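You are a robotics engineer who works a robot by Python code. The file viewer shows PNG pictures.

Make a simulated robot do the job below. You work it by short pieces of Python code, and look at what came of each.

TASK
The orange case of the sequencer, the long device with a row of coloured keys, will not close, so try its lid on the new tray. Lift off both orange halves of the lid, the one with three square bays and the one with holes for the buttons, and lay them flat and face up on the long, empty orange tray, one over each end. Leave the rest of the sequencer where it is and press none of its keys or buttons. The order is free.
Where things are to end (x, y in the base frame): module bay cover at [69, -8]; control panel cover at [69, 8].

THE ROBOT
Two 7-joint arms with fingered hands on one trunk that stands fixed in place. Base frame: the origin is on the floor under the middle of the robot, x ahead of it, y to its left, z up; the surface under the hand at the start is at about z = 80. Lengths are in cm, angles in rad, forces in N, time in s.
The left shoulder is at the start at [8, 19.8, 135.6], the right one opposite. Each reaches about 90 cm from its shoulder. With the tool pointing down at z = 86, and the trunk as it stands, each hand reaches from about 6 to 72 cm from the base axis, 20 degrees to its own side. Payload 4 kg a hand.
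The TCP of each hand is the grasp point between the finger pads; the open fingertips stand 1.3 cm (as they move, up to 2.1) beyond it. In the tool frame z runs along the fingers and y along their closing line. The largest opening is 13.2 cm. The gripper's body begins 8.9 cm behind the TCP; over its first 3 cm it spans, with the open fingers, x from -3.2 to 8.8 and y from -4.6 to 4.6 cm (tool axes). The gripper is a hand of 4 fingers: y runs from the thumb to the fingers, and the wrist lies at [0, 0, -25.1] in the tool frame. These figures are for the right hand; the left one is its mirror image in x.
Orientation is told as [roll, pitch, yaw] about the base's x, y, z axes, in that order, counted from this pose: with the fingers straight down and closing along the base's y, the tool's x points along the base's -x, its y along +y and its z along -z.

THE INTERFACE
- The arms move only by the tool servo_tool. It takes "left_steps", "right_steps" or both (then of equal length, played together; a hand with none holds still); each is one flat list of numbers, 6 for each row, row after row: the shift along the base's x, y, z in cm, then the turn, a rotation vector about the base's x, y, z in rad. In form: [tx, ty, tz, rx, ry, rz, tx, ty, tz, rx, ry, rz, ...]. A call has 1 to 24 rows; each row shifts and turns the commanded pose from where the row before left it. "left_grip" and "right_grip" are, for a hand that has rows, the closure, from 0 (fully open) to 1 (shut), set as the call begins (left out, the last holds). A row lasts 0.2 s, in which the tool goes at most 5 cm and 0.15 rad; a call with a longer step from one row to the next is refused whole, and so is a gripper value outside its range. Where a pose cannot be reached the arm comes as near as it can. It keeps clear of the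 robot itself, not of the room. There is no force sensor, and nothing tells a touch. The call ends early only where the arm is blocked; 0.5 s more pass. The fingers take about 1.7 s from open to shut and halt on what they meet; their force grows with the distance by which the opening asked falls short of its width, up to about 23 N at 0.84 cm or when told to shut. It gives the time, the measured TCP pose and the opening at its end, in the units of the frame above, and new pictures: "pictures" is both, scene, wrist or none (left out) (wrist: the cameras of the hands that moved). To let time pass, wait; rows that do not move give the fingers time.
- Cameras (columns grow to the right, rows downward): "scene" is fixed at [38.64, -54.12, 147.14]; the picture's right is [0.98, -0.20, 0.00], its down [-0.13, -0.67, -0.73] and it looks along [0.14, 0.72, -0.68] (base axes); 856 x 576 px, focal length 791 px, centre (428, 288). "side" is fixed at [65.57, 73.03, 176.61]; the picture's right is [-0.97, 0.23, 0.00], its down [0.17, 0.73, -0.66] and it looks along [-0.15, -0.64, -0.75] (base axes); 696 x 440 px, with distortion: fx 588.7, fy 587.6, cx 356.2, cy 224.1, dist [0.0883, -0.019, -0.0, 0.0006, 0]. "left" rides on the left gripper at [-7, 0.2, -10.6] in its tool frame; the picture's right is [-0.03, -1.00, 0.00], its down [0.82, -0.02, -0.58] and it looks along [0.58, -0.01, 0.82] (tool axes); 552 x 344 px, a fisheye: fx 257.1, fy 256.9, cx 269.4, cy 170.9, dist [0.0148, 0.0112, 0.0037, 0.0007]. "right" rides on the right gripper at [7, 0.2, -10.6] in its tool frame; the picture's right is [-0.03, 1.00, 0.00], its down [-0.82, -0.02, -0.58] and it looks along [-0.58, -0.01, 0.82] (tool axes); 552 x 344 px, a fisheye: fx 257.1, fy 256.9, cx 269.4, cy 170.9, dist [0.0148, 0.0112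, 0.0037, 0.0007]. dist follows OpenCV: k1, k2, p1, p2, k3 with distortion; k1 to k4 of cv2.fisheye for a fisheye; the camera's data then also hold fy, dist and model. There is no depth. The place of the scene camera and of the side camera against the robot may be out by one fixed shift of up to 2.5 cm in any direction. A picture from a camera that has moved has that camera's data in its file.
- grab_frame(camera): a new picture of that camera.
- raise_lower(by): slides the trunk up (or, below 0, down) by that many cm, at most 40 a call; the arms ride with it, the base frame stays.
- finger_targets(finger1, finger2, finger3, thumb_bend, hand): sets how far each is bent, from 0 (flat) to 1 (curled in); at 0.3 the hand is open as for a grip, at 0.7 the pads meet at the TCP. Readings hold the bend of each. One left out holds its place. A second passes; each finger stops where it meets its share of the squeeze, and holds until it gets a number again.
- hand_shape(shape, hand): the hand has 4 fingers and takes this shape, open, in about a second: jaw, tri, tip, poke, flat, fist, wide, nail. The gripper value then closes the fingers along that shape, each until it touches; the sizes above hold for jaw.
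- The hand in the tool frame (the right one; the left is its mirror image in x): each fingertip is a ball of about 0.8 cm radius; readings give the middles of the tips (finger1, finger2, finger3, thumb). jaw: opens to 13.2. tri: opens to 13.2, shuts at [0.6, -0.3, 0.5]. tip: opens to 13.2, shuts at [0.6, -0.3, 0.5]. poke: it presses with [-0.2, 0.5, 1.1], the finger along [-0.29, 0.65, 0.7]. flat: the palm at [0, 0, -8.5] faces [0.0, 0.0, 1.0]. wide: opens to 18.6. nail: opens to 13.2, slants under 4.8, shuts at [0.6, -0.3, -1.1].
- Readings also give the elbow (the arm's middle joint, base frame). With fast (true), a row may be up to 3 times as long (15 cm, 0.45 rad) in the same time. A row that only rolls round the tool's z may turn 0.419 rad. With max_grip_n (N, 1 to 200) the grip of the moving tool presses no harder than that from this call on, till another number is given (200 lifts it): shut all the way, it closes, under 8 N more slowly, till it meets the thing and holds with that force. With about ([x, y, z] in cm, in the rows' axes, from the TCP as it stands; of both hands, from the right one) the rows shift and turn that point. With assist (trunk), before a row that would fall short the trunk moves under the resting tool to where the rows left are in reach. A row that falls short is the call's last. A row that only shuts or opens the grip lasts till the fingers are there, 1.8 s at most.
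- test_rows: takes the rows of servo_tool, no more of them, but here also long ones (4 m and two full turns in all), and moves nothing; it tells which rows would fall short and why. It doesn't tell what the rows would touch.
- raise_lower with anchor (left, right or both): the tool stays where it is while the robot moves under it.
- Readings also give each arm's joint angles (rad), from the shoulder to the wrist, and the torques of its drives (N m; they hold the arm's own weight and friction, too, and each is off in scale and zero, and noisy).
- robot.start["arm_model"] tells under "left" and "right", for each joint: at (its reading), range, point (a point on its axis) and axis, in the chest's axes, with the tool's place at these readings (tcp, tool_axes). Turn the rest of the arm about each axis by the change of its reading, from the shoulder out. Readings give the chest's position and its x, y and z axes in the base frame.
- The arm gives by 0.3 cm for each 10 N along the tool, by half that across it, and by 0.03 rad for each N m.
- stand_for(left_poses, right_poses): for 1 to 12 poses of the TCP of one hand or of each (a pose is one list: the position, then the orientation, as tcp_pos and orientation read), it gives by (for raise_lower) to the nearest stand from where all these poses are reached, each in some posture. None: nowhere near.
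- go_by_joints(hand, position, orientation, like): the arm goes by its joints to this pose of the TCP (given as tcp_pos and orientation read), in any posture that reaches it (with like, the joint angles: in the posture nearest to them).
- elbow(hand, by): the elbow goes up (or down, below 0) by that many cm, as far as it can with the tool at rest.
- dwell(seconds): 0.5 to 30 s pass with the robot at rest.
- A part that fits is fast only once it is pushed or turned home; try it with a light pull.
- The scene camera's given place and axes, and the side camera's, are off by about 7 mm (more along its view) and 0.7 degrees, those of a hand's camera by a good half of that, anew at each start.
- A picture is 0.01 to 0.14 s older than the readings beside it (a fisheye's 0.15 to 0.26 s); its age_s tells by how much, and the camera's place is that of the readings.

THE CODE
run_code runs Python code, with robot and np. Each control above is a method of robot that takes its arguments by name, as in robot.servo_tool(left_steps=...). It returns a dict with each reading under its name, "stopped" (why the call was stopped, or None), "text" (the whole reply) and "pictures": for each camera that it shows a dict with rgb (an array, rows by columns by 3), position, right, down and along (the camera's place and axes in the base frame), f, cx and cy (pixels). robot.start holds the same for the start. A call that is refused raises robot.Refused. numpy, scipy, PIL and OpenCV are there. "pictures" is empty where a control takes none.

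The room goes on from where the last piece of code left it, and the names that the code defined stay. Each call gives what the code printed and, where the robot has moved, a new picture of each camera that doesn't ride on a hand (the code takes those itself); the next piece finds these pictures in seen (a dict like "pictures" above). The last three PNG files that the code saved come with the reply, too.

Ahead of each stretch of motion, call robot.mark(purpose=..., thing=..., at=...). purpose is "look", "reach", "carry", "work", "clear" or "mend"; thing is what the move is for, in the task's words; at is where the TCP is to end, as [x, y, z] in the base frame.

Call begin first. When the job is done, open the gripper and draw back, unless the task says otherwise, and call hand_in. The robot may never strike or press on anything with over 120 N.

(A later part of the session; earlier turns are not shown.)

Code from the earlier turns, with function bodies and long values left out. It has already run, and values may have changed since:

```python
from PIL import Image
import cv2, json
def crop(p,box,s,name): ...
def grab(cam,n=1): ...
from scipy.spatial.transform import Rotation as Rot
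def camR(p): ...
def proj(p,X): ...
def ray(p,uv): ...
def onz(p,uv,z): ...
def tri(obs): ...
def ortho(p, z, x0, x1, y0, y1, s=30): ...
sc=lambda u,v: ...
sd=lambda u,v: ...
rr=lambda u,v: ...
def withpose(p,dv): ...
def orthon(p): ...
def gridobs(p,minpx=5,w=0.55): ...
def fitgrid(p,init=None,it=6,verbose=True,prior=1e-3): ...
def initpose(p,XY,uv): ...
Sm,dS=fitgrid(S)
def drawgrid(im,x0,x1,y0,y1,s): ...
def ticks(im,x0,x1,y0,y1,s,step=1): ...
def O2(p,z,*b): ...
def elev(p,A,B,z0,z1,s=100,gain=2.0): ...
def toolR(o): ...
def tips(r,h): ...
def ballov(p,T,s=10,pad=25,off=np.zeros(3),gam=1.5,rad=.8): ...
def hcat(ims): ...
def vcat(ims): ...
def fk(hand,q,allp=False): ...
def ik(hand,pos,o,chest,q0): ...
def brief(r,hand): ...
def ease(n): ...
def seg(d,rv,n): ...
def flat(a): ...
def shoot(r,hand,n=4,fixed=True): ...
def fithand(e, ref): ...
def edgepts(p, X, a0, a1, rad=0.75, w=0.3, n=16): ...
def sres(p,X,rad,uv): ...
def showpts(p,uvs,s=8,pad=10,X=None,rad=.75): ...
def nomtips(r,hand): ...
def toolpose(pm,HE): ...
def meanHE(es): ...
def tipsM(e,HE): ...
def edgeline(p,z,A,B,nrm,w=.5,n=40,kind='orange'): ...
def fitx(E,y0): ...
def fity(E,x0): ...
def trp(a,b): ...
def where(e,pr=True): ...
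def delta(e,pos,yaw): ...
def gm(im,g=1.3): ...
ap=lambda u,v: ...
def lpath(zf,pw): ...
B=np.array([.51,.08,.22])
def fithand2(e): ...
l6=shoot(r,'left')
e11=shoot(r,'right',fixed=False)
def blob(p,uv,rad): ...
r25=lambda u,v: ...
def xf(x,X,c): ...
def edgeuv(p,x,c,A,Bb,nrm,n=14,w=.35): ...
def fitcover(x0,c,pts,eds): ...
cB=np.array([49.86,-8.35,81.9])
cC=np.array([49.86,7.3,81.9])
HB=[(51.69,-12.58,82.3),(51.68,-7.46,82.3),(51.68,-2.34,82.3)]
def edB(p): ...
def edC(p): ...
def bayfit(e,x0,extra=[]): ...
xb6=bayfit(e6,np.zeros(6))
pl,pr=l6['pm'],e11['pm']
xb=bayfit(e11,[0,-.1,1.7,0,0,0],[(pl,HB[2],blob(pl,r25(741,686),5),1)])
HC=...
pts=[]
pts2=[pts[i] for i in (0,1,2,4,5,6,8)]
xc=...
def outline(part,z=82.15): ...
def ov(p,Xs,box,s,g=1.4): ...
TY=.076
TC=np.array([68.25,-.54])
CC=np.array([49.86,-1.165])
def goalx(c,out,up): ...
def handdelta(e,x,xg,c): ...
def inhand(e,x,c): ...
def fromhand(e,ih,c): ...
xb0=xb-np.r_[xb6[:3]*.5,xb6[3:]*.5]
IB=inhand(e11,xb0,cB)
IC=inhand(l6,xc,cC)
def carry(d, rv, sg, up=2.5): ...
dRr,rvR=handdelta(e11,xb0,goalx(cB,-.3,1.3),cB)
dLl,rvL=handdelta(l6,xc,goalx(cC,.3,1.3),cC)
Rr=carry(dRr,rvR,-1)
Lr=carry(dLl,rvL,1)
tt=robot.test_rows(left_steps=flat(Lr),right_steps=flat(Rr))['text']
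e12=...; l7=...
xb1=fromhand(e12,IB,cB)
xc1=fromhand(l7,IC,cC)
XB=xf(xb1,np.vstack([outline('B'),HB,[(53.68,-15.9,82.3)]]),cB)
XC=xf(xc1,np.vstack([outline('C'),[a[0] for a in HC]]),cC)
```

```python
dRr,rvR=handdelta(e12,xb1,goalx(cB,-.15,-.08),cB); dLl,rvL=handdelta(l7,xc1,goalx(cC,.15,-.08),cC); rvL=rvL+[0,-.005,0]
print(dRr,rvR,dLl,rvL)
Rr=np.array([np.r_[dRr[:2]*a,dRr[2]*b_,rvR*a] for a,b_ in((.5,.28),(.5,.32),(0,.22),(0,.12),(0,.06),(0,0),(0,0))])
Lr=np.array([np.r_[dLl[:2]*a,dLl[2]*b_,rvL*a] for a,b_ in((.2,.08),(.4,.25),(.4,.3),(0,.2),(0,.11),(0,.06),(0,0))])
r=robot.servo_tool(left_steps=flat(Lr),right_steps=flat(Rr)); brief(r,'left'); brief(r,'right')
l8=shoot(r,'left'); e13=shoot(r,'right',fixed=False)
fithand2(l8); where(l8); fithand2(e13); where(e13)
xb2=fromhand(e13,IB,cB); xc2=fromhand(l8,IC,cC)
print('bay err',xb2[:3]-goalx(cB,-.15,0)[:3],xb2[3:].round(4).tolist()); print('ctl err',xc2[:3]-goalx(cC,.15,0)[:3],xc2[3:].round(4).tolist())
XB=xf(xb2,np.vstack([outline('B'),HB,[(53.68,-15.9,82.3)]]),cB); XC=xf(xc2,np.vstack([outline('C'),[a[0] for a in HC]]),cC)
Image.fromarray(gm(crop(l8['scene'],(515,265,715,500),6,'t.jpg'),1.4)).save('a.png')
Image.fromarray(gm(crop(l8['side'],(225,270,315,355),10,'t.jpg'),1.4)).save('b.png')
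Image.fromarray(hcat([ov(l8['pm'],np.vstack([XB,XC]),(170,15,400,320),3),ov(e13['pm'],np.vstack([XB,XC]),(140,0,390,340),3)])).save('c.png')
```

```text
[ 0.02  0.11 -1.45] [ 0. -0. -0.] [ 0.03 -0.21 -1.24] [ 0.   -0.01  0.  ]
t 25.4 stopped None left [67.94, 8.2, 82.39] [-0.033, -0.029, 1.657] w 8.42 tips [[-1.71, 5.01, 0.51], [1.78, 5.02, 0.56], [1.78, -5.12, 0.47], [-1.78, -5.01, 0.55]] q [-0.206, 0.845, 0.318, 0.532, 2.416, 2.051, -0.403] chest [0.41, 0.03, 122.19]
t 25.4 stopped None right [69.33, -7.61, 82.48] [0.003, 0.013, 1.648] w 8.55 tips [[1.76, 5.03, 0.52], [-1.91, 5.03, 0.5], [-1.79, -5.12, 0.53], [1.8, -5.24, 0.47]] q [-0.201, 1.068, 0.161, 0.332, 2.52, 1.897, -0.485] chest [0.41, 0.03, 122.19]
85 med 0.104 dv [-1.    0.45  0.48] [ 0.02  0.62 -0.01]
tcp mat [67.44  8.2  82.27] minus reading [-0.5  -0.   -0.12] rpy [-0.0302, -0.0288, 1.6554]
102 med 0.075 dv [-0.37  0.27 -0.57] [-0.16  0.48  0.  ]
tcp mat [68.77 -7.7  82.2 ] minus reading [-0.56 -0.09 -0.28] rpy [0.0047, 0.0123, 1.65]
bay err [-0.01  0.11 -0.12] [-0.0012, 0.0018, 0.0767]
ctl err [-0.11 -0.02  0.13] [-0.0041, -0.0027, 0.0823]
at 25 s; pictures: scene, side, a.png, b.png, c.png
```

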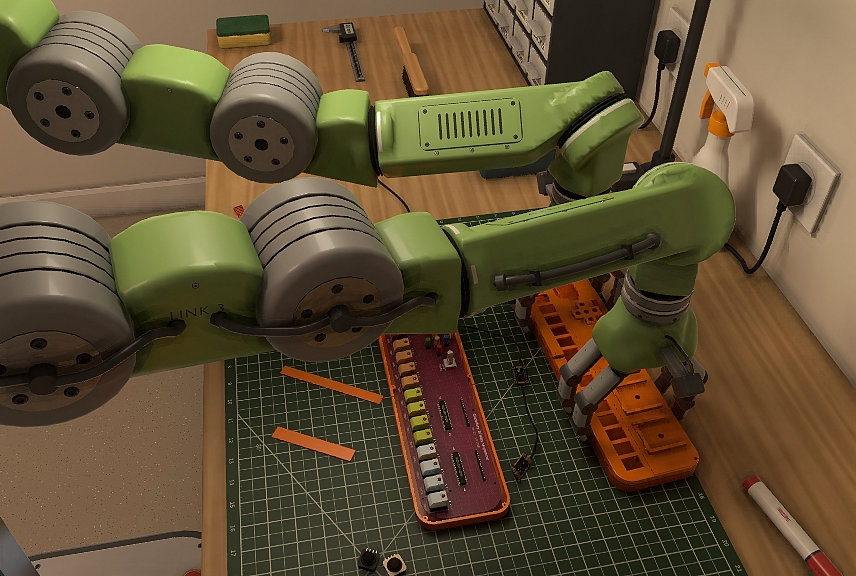

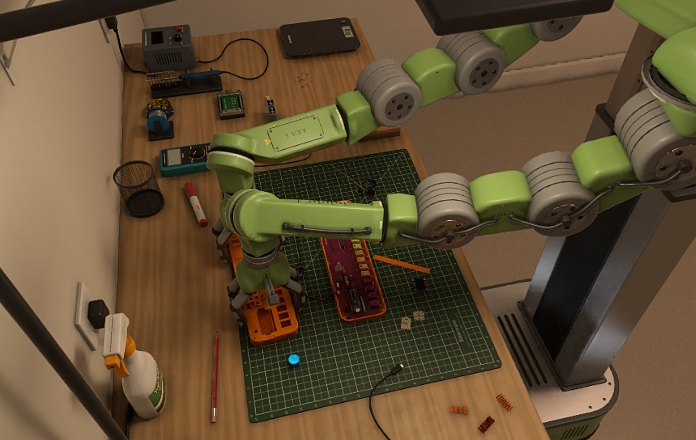

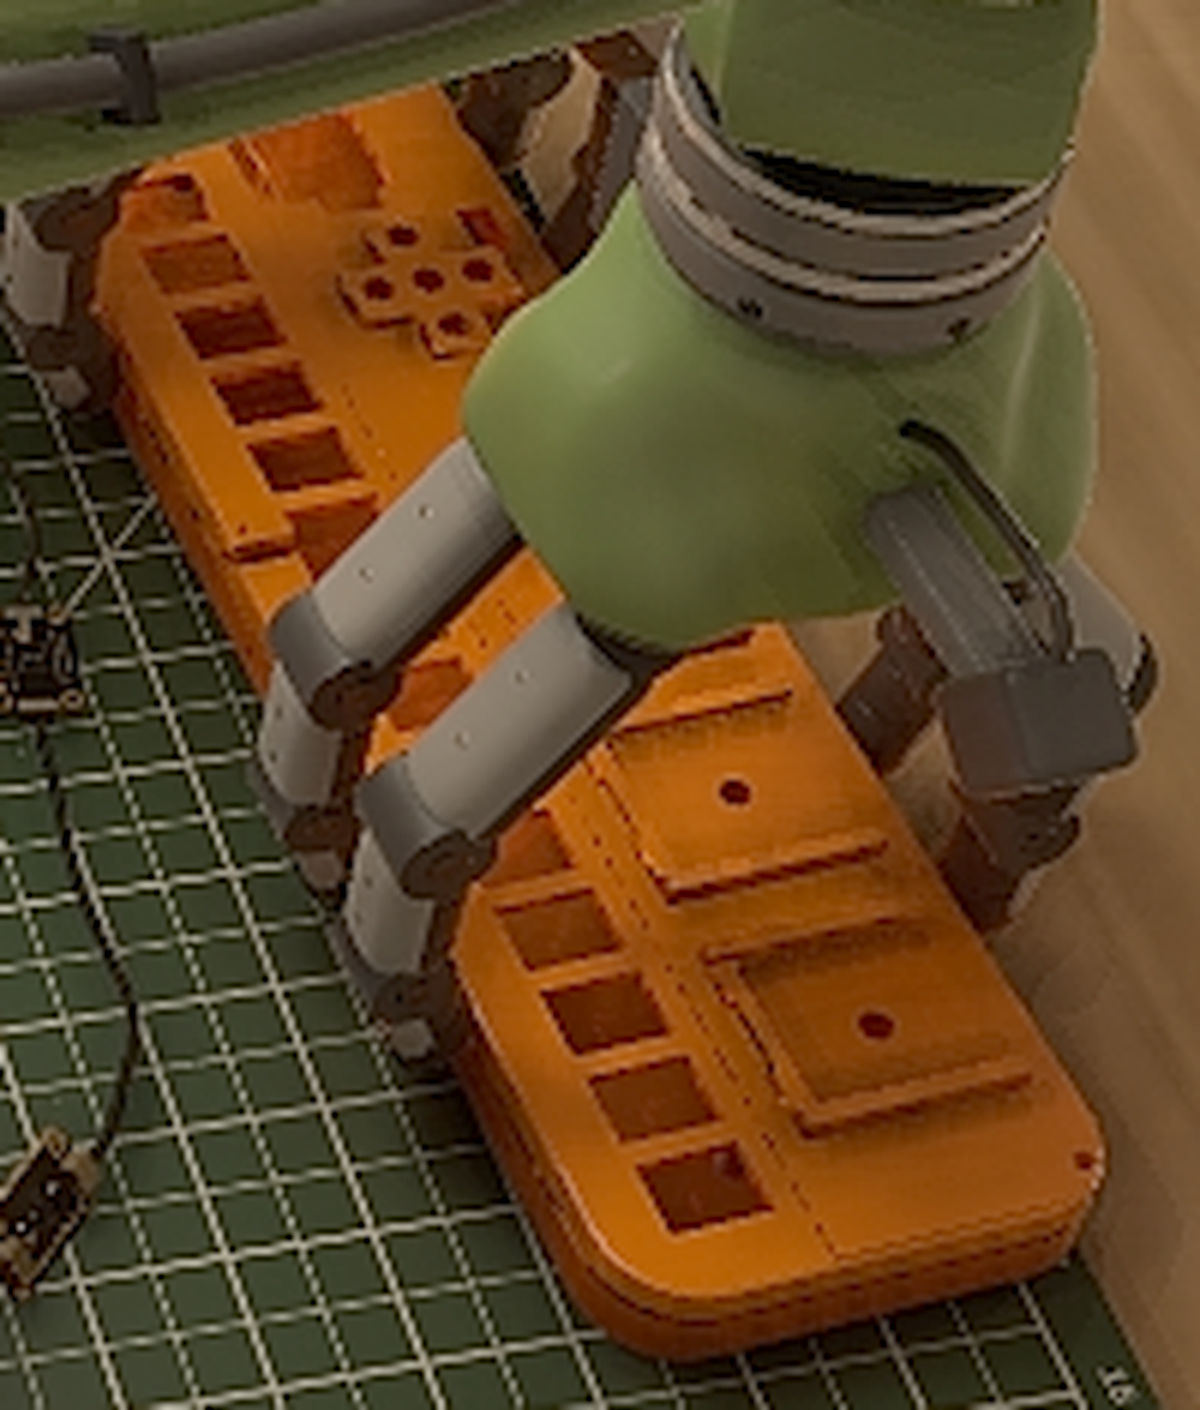

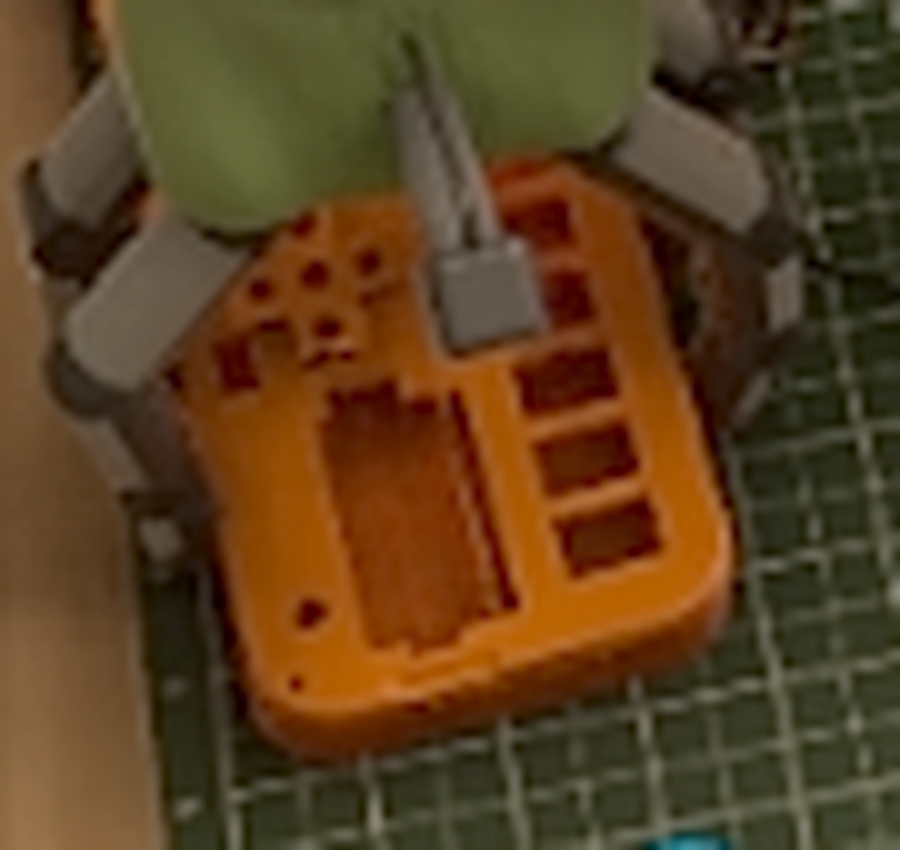

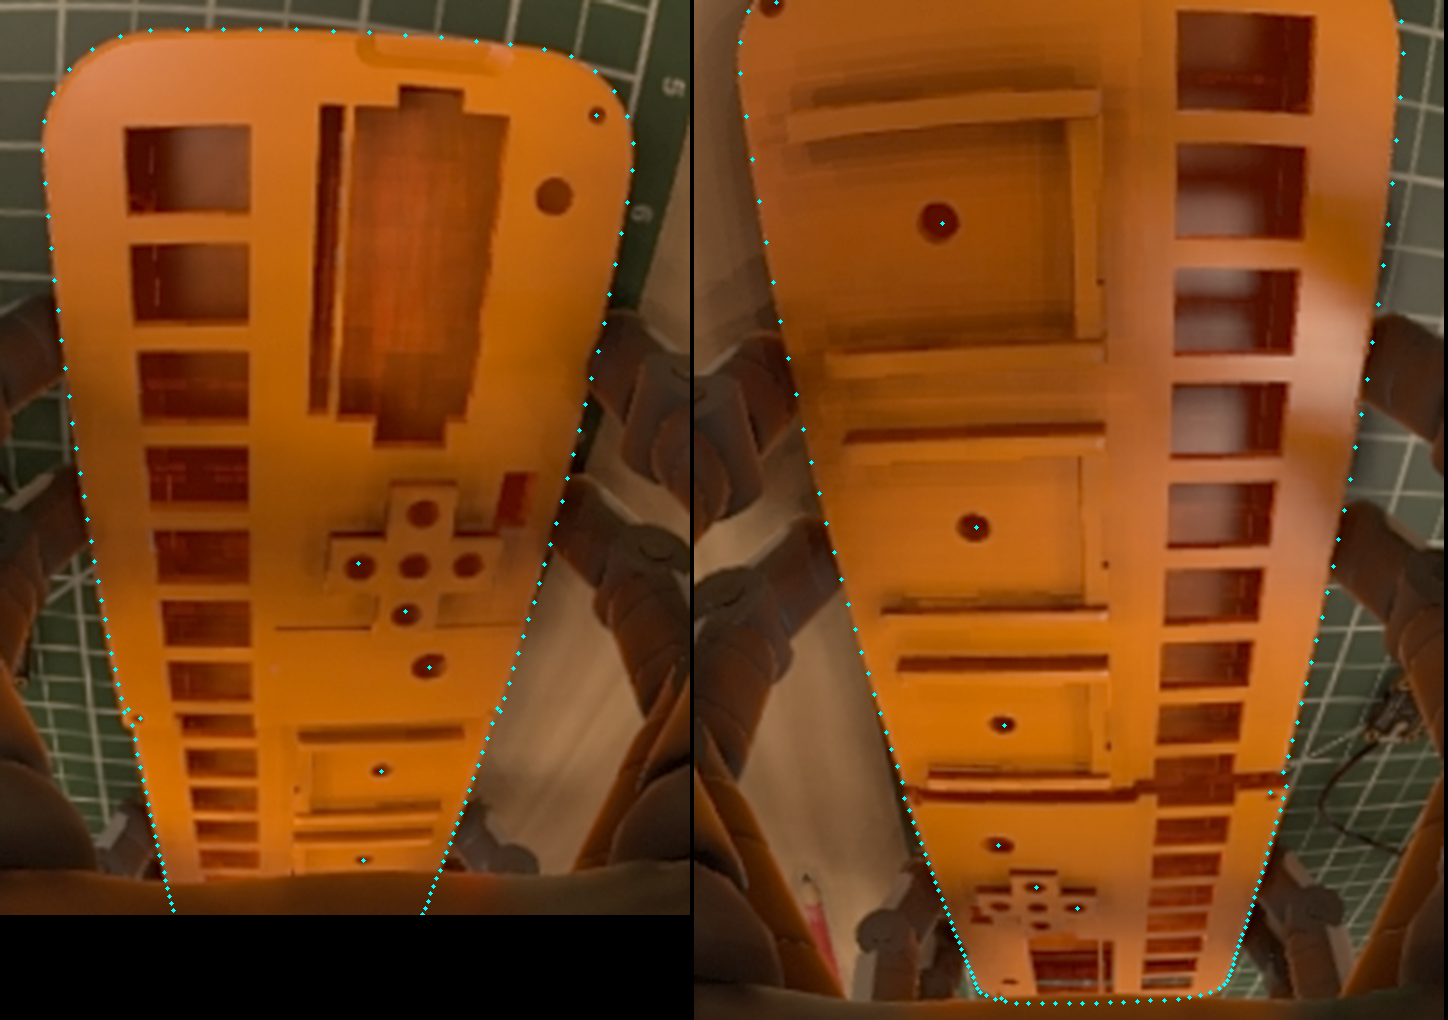

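```python
for e in (l6,l7,l8): print(e['r']['left_joint torques'],e['r']['right_joint torques'])
S8=dict(Sm,rgb=grab('scene',10)['rgb']); R8=dict(e13['pm'],rgb=grab('right',10)['rgb']); L8=dict(l8['pm'],rgb=grab('left',10)['rgb'])
Image.fromarray(hcat([gm(crop(x,(528,320,580,385),14,'t.jpg'),1.6) for x in (l7['scene'],S8)])).save('a.png')
Image.fromarray(vcat([gm(crop(x,(205,240,345,285),10,'t.jpg'),1.5) for x in (e11['p'],e12['p'],R8)])).save('b.png')
Image.fromarray(vcat([gm(crop(x,(205,232,345,277),10,'t.jpg'),1.5) for x in (l6['p'],l7['p'],L8)])).save('c.png')
for X,_,_,rd in HC:
    obs=[]
    for p,k in((L8,rd),(R8,min(rd,rd*.6+.8)),(S8,2.6),(l8['side'],2)):
        uv=proj(p,xf(xc2,X,cC))[0]; obs.append((p,blob(p,uv,k)))
    use={45.76:[0,1,2],53.59:[0,3],52.33:[0,1],51.53:[0,1,2],50.49:[0,2,3]}[X[0]]
    Y,res=tri([obs[i] for i in use]); print(X,'now',Y,'dz',(Y[2]-X[2]).round(2),res)
for X in HB:
    obs=[(p,blob(p,proj(p,xf(xb2,X,cB))[0],k)) for p,k in (((R8,10),(S8,4)) if X[1]<-5 else ((R8,7),(L8,4)))]
    Y,res=tri(obs); print(X,'now',Y,'dz',(Y[2]-X[2]).round(2),res)
```

```text
[0.65, 12.73, 12.15, 5.76, -0.11, -0.13, -0.11] [-0.24, 8.57, 9.36, 5.65, -0.21, 0.05, 0.0]
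[0.53, 21.38, 12.52, 6.13, -0.11, -0.18, -0.08] [0.03, 16.35, 8.96, 5.57, -0.1, -0.02, 0.03]
[0.67, 19.7, 12.19, 6.09, -0.25, -0.41, -0.1] [0.08, 15.25, 9.08, 5.69, -0.18, -0.02, 0.01]
(45.76, 0.04, 82.28) now [64.02  0.2  82.24] dz -0.04 [array([ 1.9, -0.1]), array([ 1.6, -0.1]), array([-0.3, -0.2])]
(53.59, 13.5, 82.25) now [70.77 14.51 82.23] dz -0.02 [array([0.2, 0.2]), array([0., 0.])]
(52.33, 1.95, 82.3) now [70.34  2.92 82.46] dz 0.16 [array([-0.1, -0. ]), array([-0.1,  0. ])]
(51.53, 3.87, 82.5) now [69.44  4.7  82.67] dz 0.17 [array([-0.3, -0.3]), array([0.1, 0.3]), array([0.3, 0.1])]
(50.49, 5.16, 82.5) now [68.31  5.89 82.69] dz 0.19 [array([-0.2, -0.3]), array([-0.1, -0. ]), array([-0.1, -0.1])]
(51.69, -12.58, 82.3) now [ 70.97 -11.84  82.23] dz -0.07 [array([0., 0.]), array([0., 0.])]
(51.68, -7.46, 82.3) now [70.58 -6.69 82.18] dz -0.12 [array([-0. ,  0.2]), array([0. , 0.1])]
(51.68, -2.34, 82.3) now [70.16 -1.61 82.17] dz -0.13 [array([ 0.1, -0. ]), array([0.1, 0. ])]
at 25 s; pictures: a.png, b.png, c.png
```

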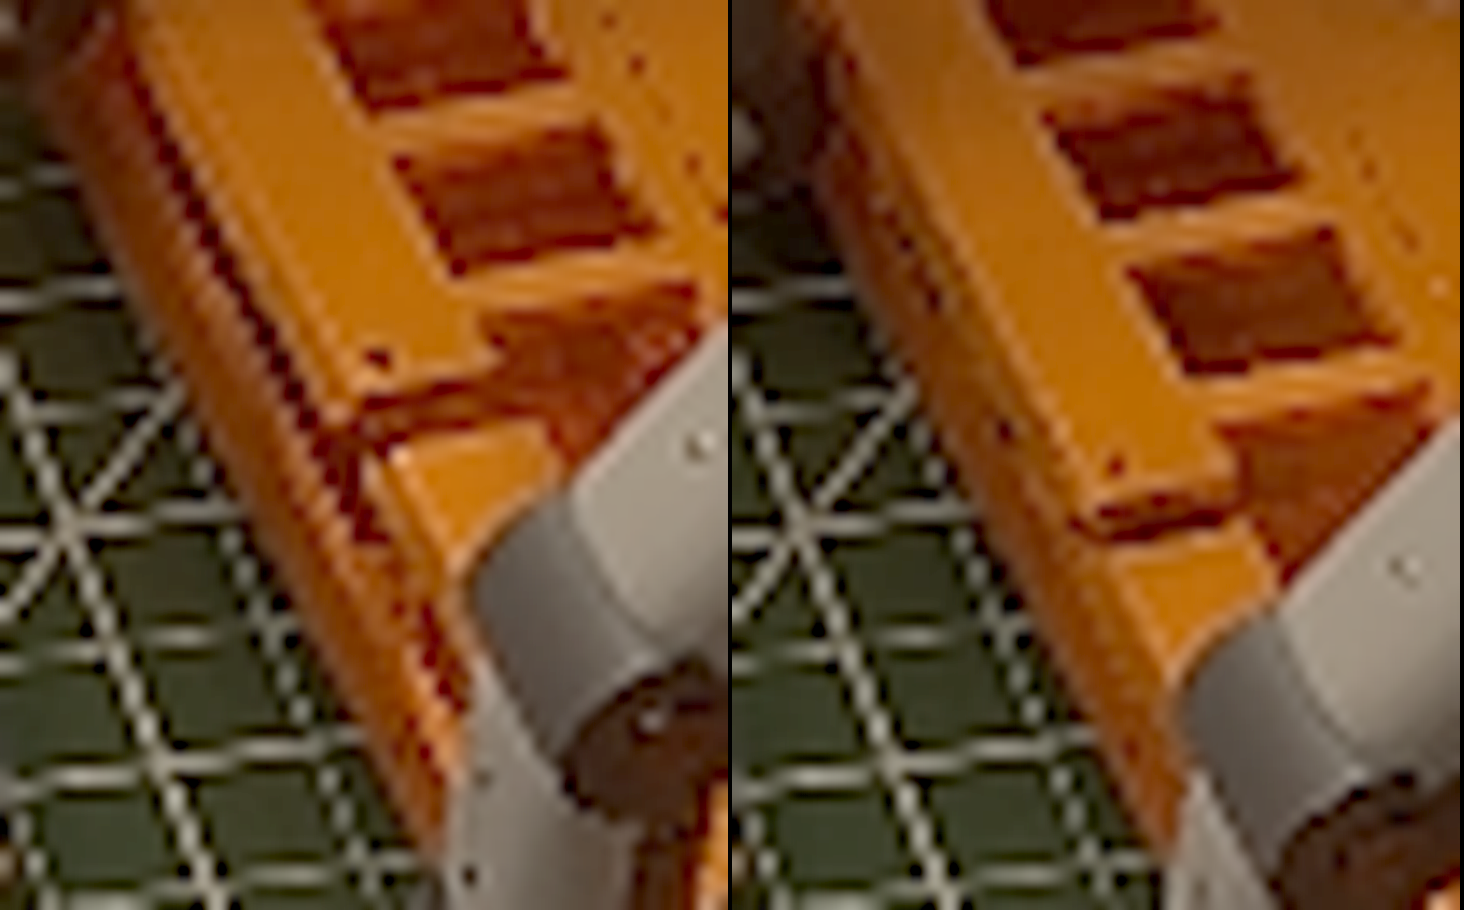

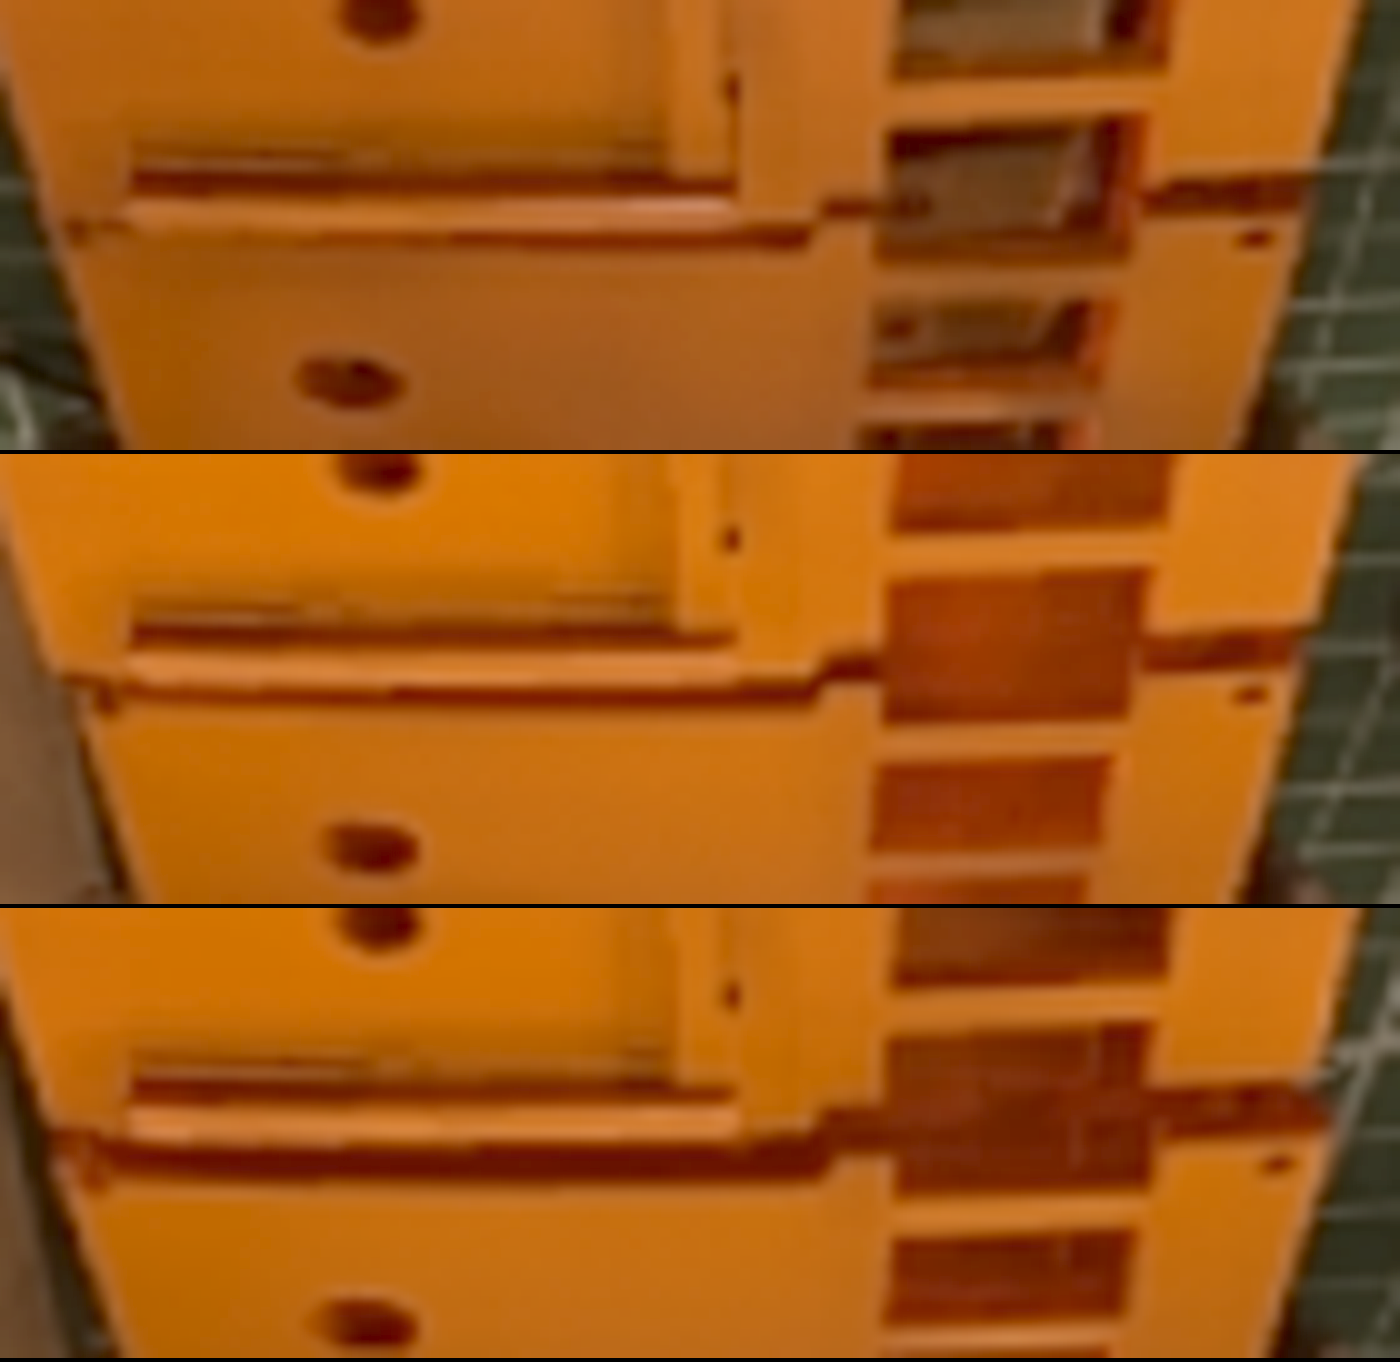

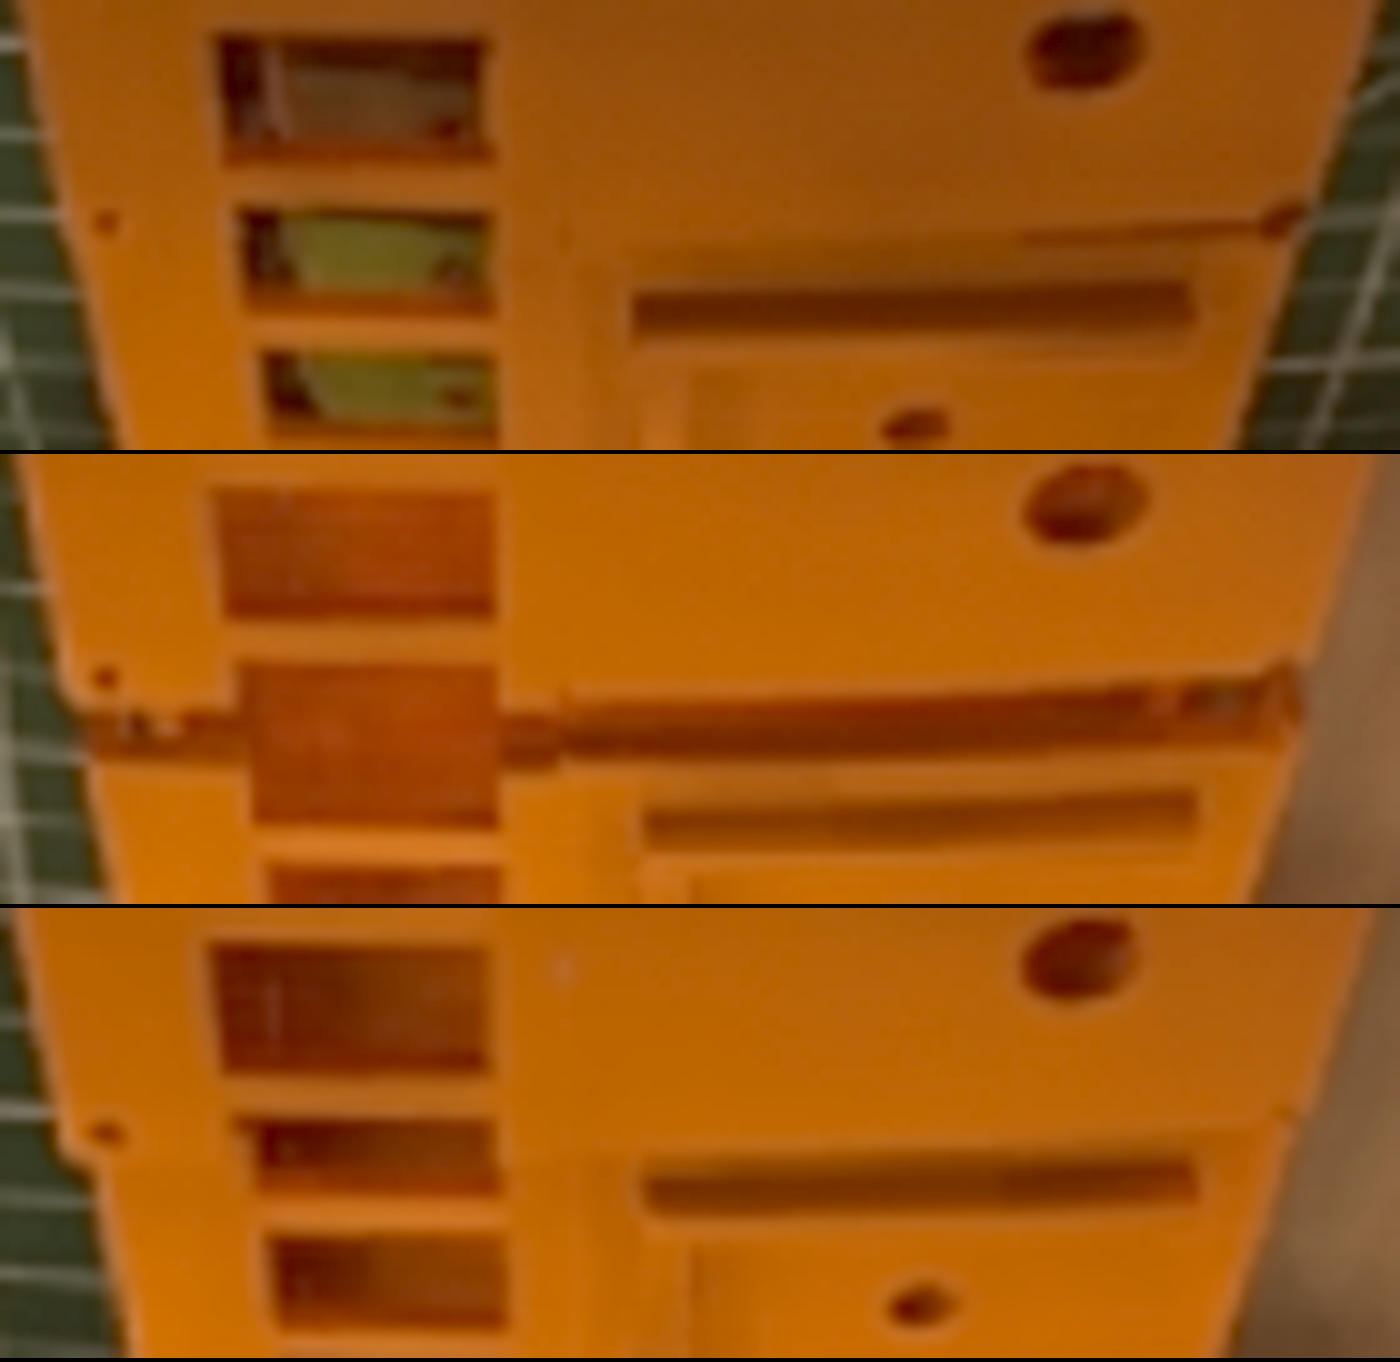

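```python
r=robot.servo_tool(left_steps=flat([[.05,-.01,-.05,.007,0,-.003],[.04,-.01,-.05,.007,0,-.002],[0]*6])); brief(r,'left'); brief(r,'right'); print(r['left_joint torques'],r['right_joint torques'])
l9=shoot(r,'left',6); e14=shoot(r,'right',6,fixed=False)
fithand2(l9); where(l9); fithand2(e14); where(e14)
xb3=fromhand(e14,IB,cB); xc3=fromhand(l9,IC,cC)
print('bay err',xb3[:3]-goalx(cB,-.15,0)[:3],xb3[3:].round(4).tolist()); print('ctl err',xc3[:3]-goalx(cC,.15,0)[:3],xc3[3:].round(4).tolist())
for X,_,_,rd in HC[1:]:
    obs=[(p,blob(p,proj(p,xf(xc3,X,cC))[0],k)) for p,k in((l9['pm'],rd),(e14['pm'],min(rd,rd*.6+.8)),(l9['scene'],2.6),(l9['side'],2))]
    use={53.59:[0,3],52.33:[0,1],51.53:[0,1,2],50.49:[0,2,3]}[X[0]]
    Y,res=tri([obs[i] for i in use]); print(X,'now',Y,'dz',(Y[2]-X[2]).round(2))
Image.fromarray(hcat([gm(crop(x,(528,320,580,385),14,'t.jpg'),1.6) for x in (S8,l9['scene'])])).save('a.png')
Image.fromarray(vcat([gm(crop(x,(205,240,345,285),10,'t.jpg'),1.5) for x in (R8,e14['p'])]+[gm(crop(l9['p'],(205,232,345,277),10,'t.jpg'),1.5)])).save('b.png')
```

```text
t 26.1 stopped None left [68.0, 8.16, 82.33] [-0.035, -0.041, 1.646] w 8.42 tips [[-1.71, 5.01, 0.51], [1.78, 5.02, 0.56], [1.88, -4.95, 0.53], [-1.78, -5.01, 0.55]] q [-0.211, 0.857, 0.305, 0.522, 2.409, 2.04, -0.401] chest [0.36, 0.02, 122.19]
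t 26.1 stopped None right [69.3, -7.61, 82.49] [0.003, 0.013, 1.648] w 8.53 tips [[1.76, 5.03, 0.52], [-1.91, 5.03, 0.5], [-1.79, -5.12, 0.53], [1.8, -5.24, 0.47]] q [-0.201, 1.068, 0.159, 0.332, 2.52, 1.895, -0.485] chest [0.36, 0.02, 122.19]
[0.65, 20.03, 11.34, 5.34, -0.3, -0.68, -0.13] [0.02, 15.58, 8.77, 5.21, -0.06, -0.03, 0.05]
84 med 0.116 dv [-0.99  0.53  0.34] [-0.35  0.53  0.04]
tcp mat [67.51  8.2  82.22] minus reading [-0.49  0.04 -0.11] rpy [-0.0322, -0.0369, 1.6473]
104 med 0.075 dv [-0.35  0.26 -0.59] [-0.14  0.49 -0.02]
tcp mat [68.77 -7.71 82.2 ] minus reading [-0.53 -0.1  -0.29] rpy [0.0043, 0.0122, 1.6496]
bay err [-0.02  0.1  -0.12] [-0.0011, 0.0014, 0.0764]
ctl err [-0.04 -0.02  0.07] [0.0041, -0.0044, 0.0741]
(53.59, 13.5, 82.25) now [70.81 14.5  82.35] dz 0.1
(52.33, 1.95, 82.3) now [70.36  2.88 82.36] dz 0.06
(51.53, 3.87, 82.5) now [69.45  4.68 82.6 ] dz 0.1
(50.49, 5.16, 82.5) now [68.34  5.87 82.63] dz 0.13
at 26 s; pictures: scene, side, a.png, b.png
```

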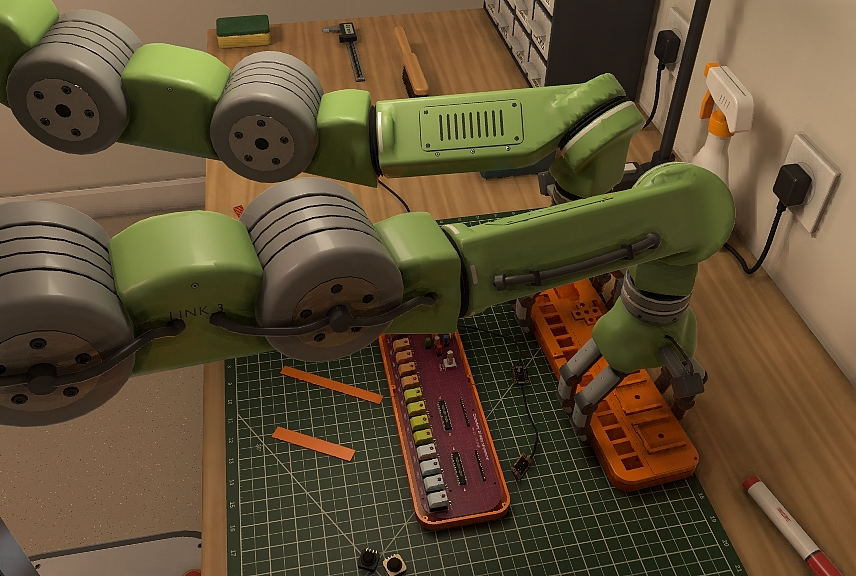

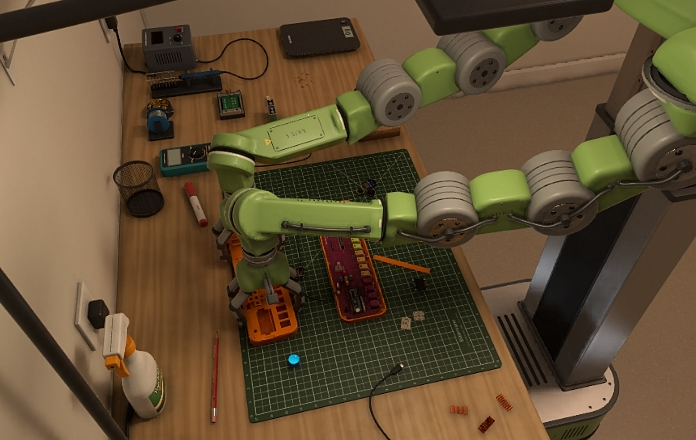

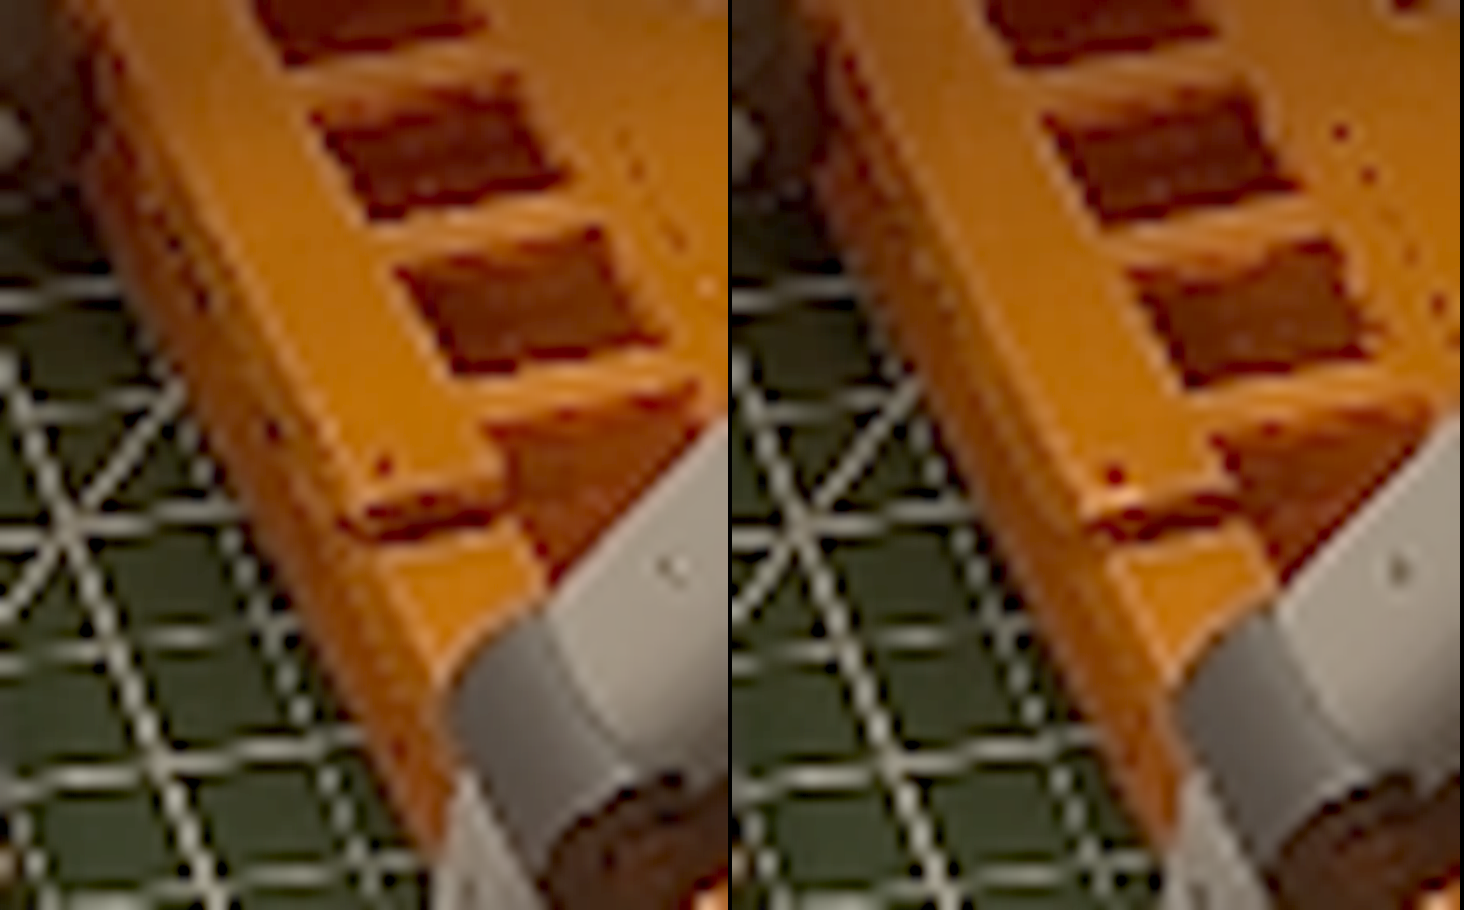

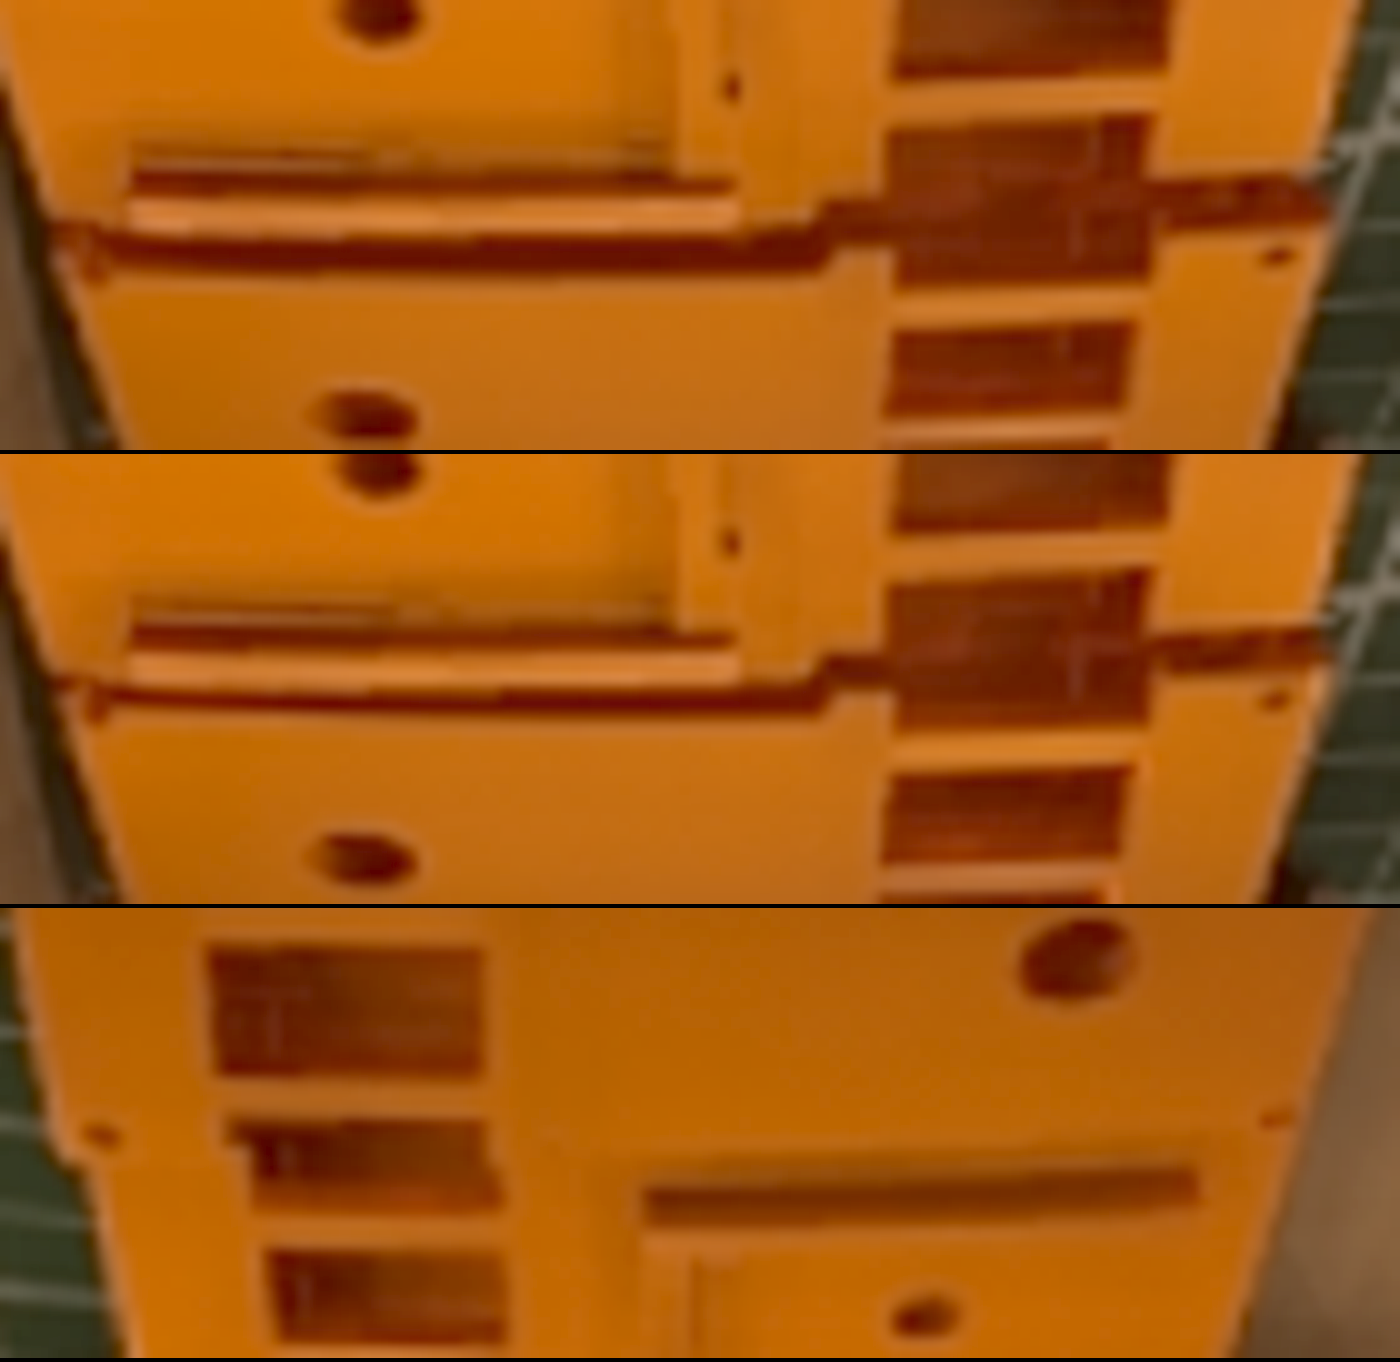

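```python
def away(dx,dy,dz):
    s=np.r_[0,0,0,0,.03,.12,.28,.48,.68,.85,.96,1,1]; z=np.r_[0,0,.08,.27,.52,.74,.89,.97,1,1,1,1,1]
    P=np.zeros((len(s),6)); P[:,0]=dx*s; P[:,1]=dy*s; P[:,2]=dz*z; return np.diff(P,axis=0)
Lr=away(-14,6,7); Rr=away(-15,-6.5,7)
tt=robot.test_rows(left_steps=flat(Lr),right_steps=flat(Rr))['text']; print(tt)
if 'fall short' not in tt:
    robot.mark(purpose='clear',thing='control panel cover and module bay cover',at=[54,14.2,89.3])
    r=robot.servo_tool(left_steps=[0]*6,right_steps=[0]*6,left_grip=.15,right_grip=.15); print(r['left_width'],r['right_width'],r['stopped'])
    if min(r['left_width'],r['right_width'])>10:
        r=robot.servo_tool(left_steps=flat(Lr[1:]),right_steps=flat(Rr[1:])); brief(r,'left'); brief(r,'right')
    lf=shoot(r,'left',6); ef=shoot(r,'right',6,fixed=False)
    Image.fromarray(gm(crop(lf['scene'],(490,250,720,510),5.5,'t.jpg'),1.3)).save('a.png')
    Image.fromarray(gm(crop(lf['side'],(210,200,320,360),8,'t.jpg'),1.3)).save('b.png')
    Image.fromarray(vcat([np.array(crop(x['p'],(0,0,552,344),2.2,'t.jpg')) for x in (lf,ef)])).save('c.png')
```

```text
every row is in reach
left fingertips at the last pose, as now bent (base frame): [[49.0, 15.6, 88.6], [49.3, 12.0, 88.5], [59.3, 12.8, 88.8], [59.1, 16.4, 89.0]]
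right fingertips at the last pose, as now bent (base frame): [[49.5, -16.4, 89.0], [49.2, -12.8, 89.0], [59.3, -12.0, 89.0], [59.6, -15.6, 89.0]]
10.82 11.23 None
t 34.6 stopped None left [54.08, 14.12, 89.23] [-0.034, -0.041, 1.647] w 10.83 tips [[-1.78, 6.4, 0.43], [1.81, 6.45, 0.5], [1.73, -6.34, 0.49], [-1.94, -6.41, 0.54]] q [-0.148, -0.023, 1.271, 0.789, 1.946, 2.691, -0.941] chest [0.42, 0.05, 122.6]
t 34.6 stopped None right [54.33, -14.24, 89.49] [0.003, 0.006, 1.645] w 11.24 tips [[1.84, 6.4, 0.61], [-1.77, 6.46, 0.61], [-1.72, -6.39, 0.58], [1.79, -6.36, 0.46]] q [-0.12, -0.014, 1.379, 0.618, 2.058, 2.616, -1.035] chest [0.42, 0.05, 122.6]
at 35 s; pictures: scene, side, a.png, b.png, c.png
```

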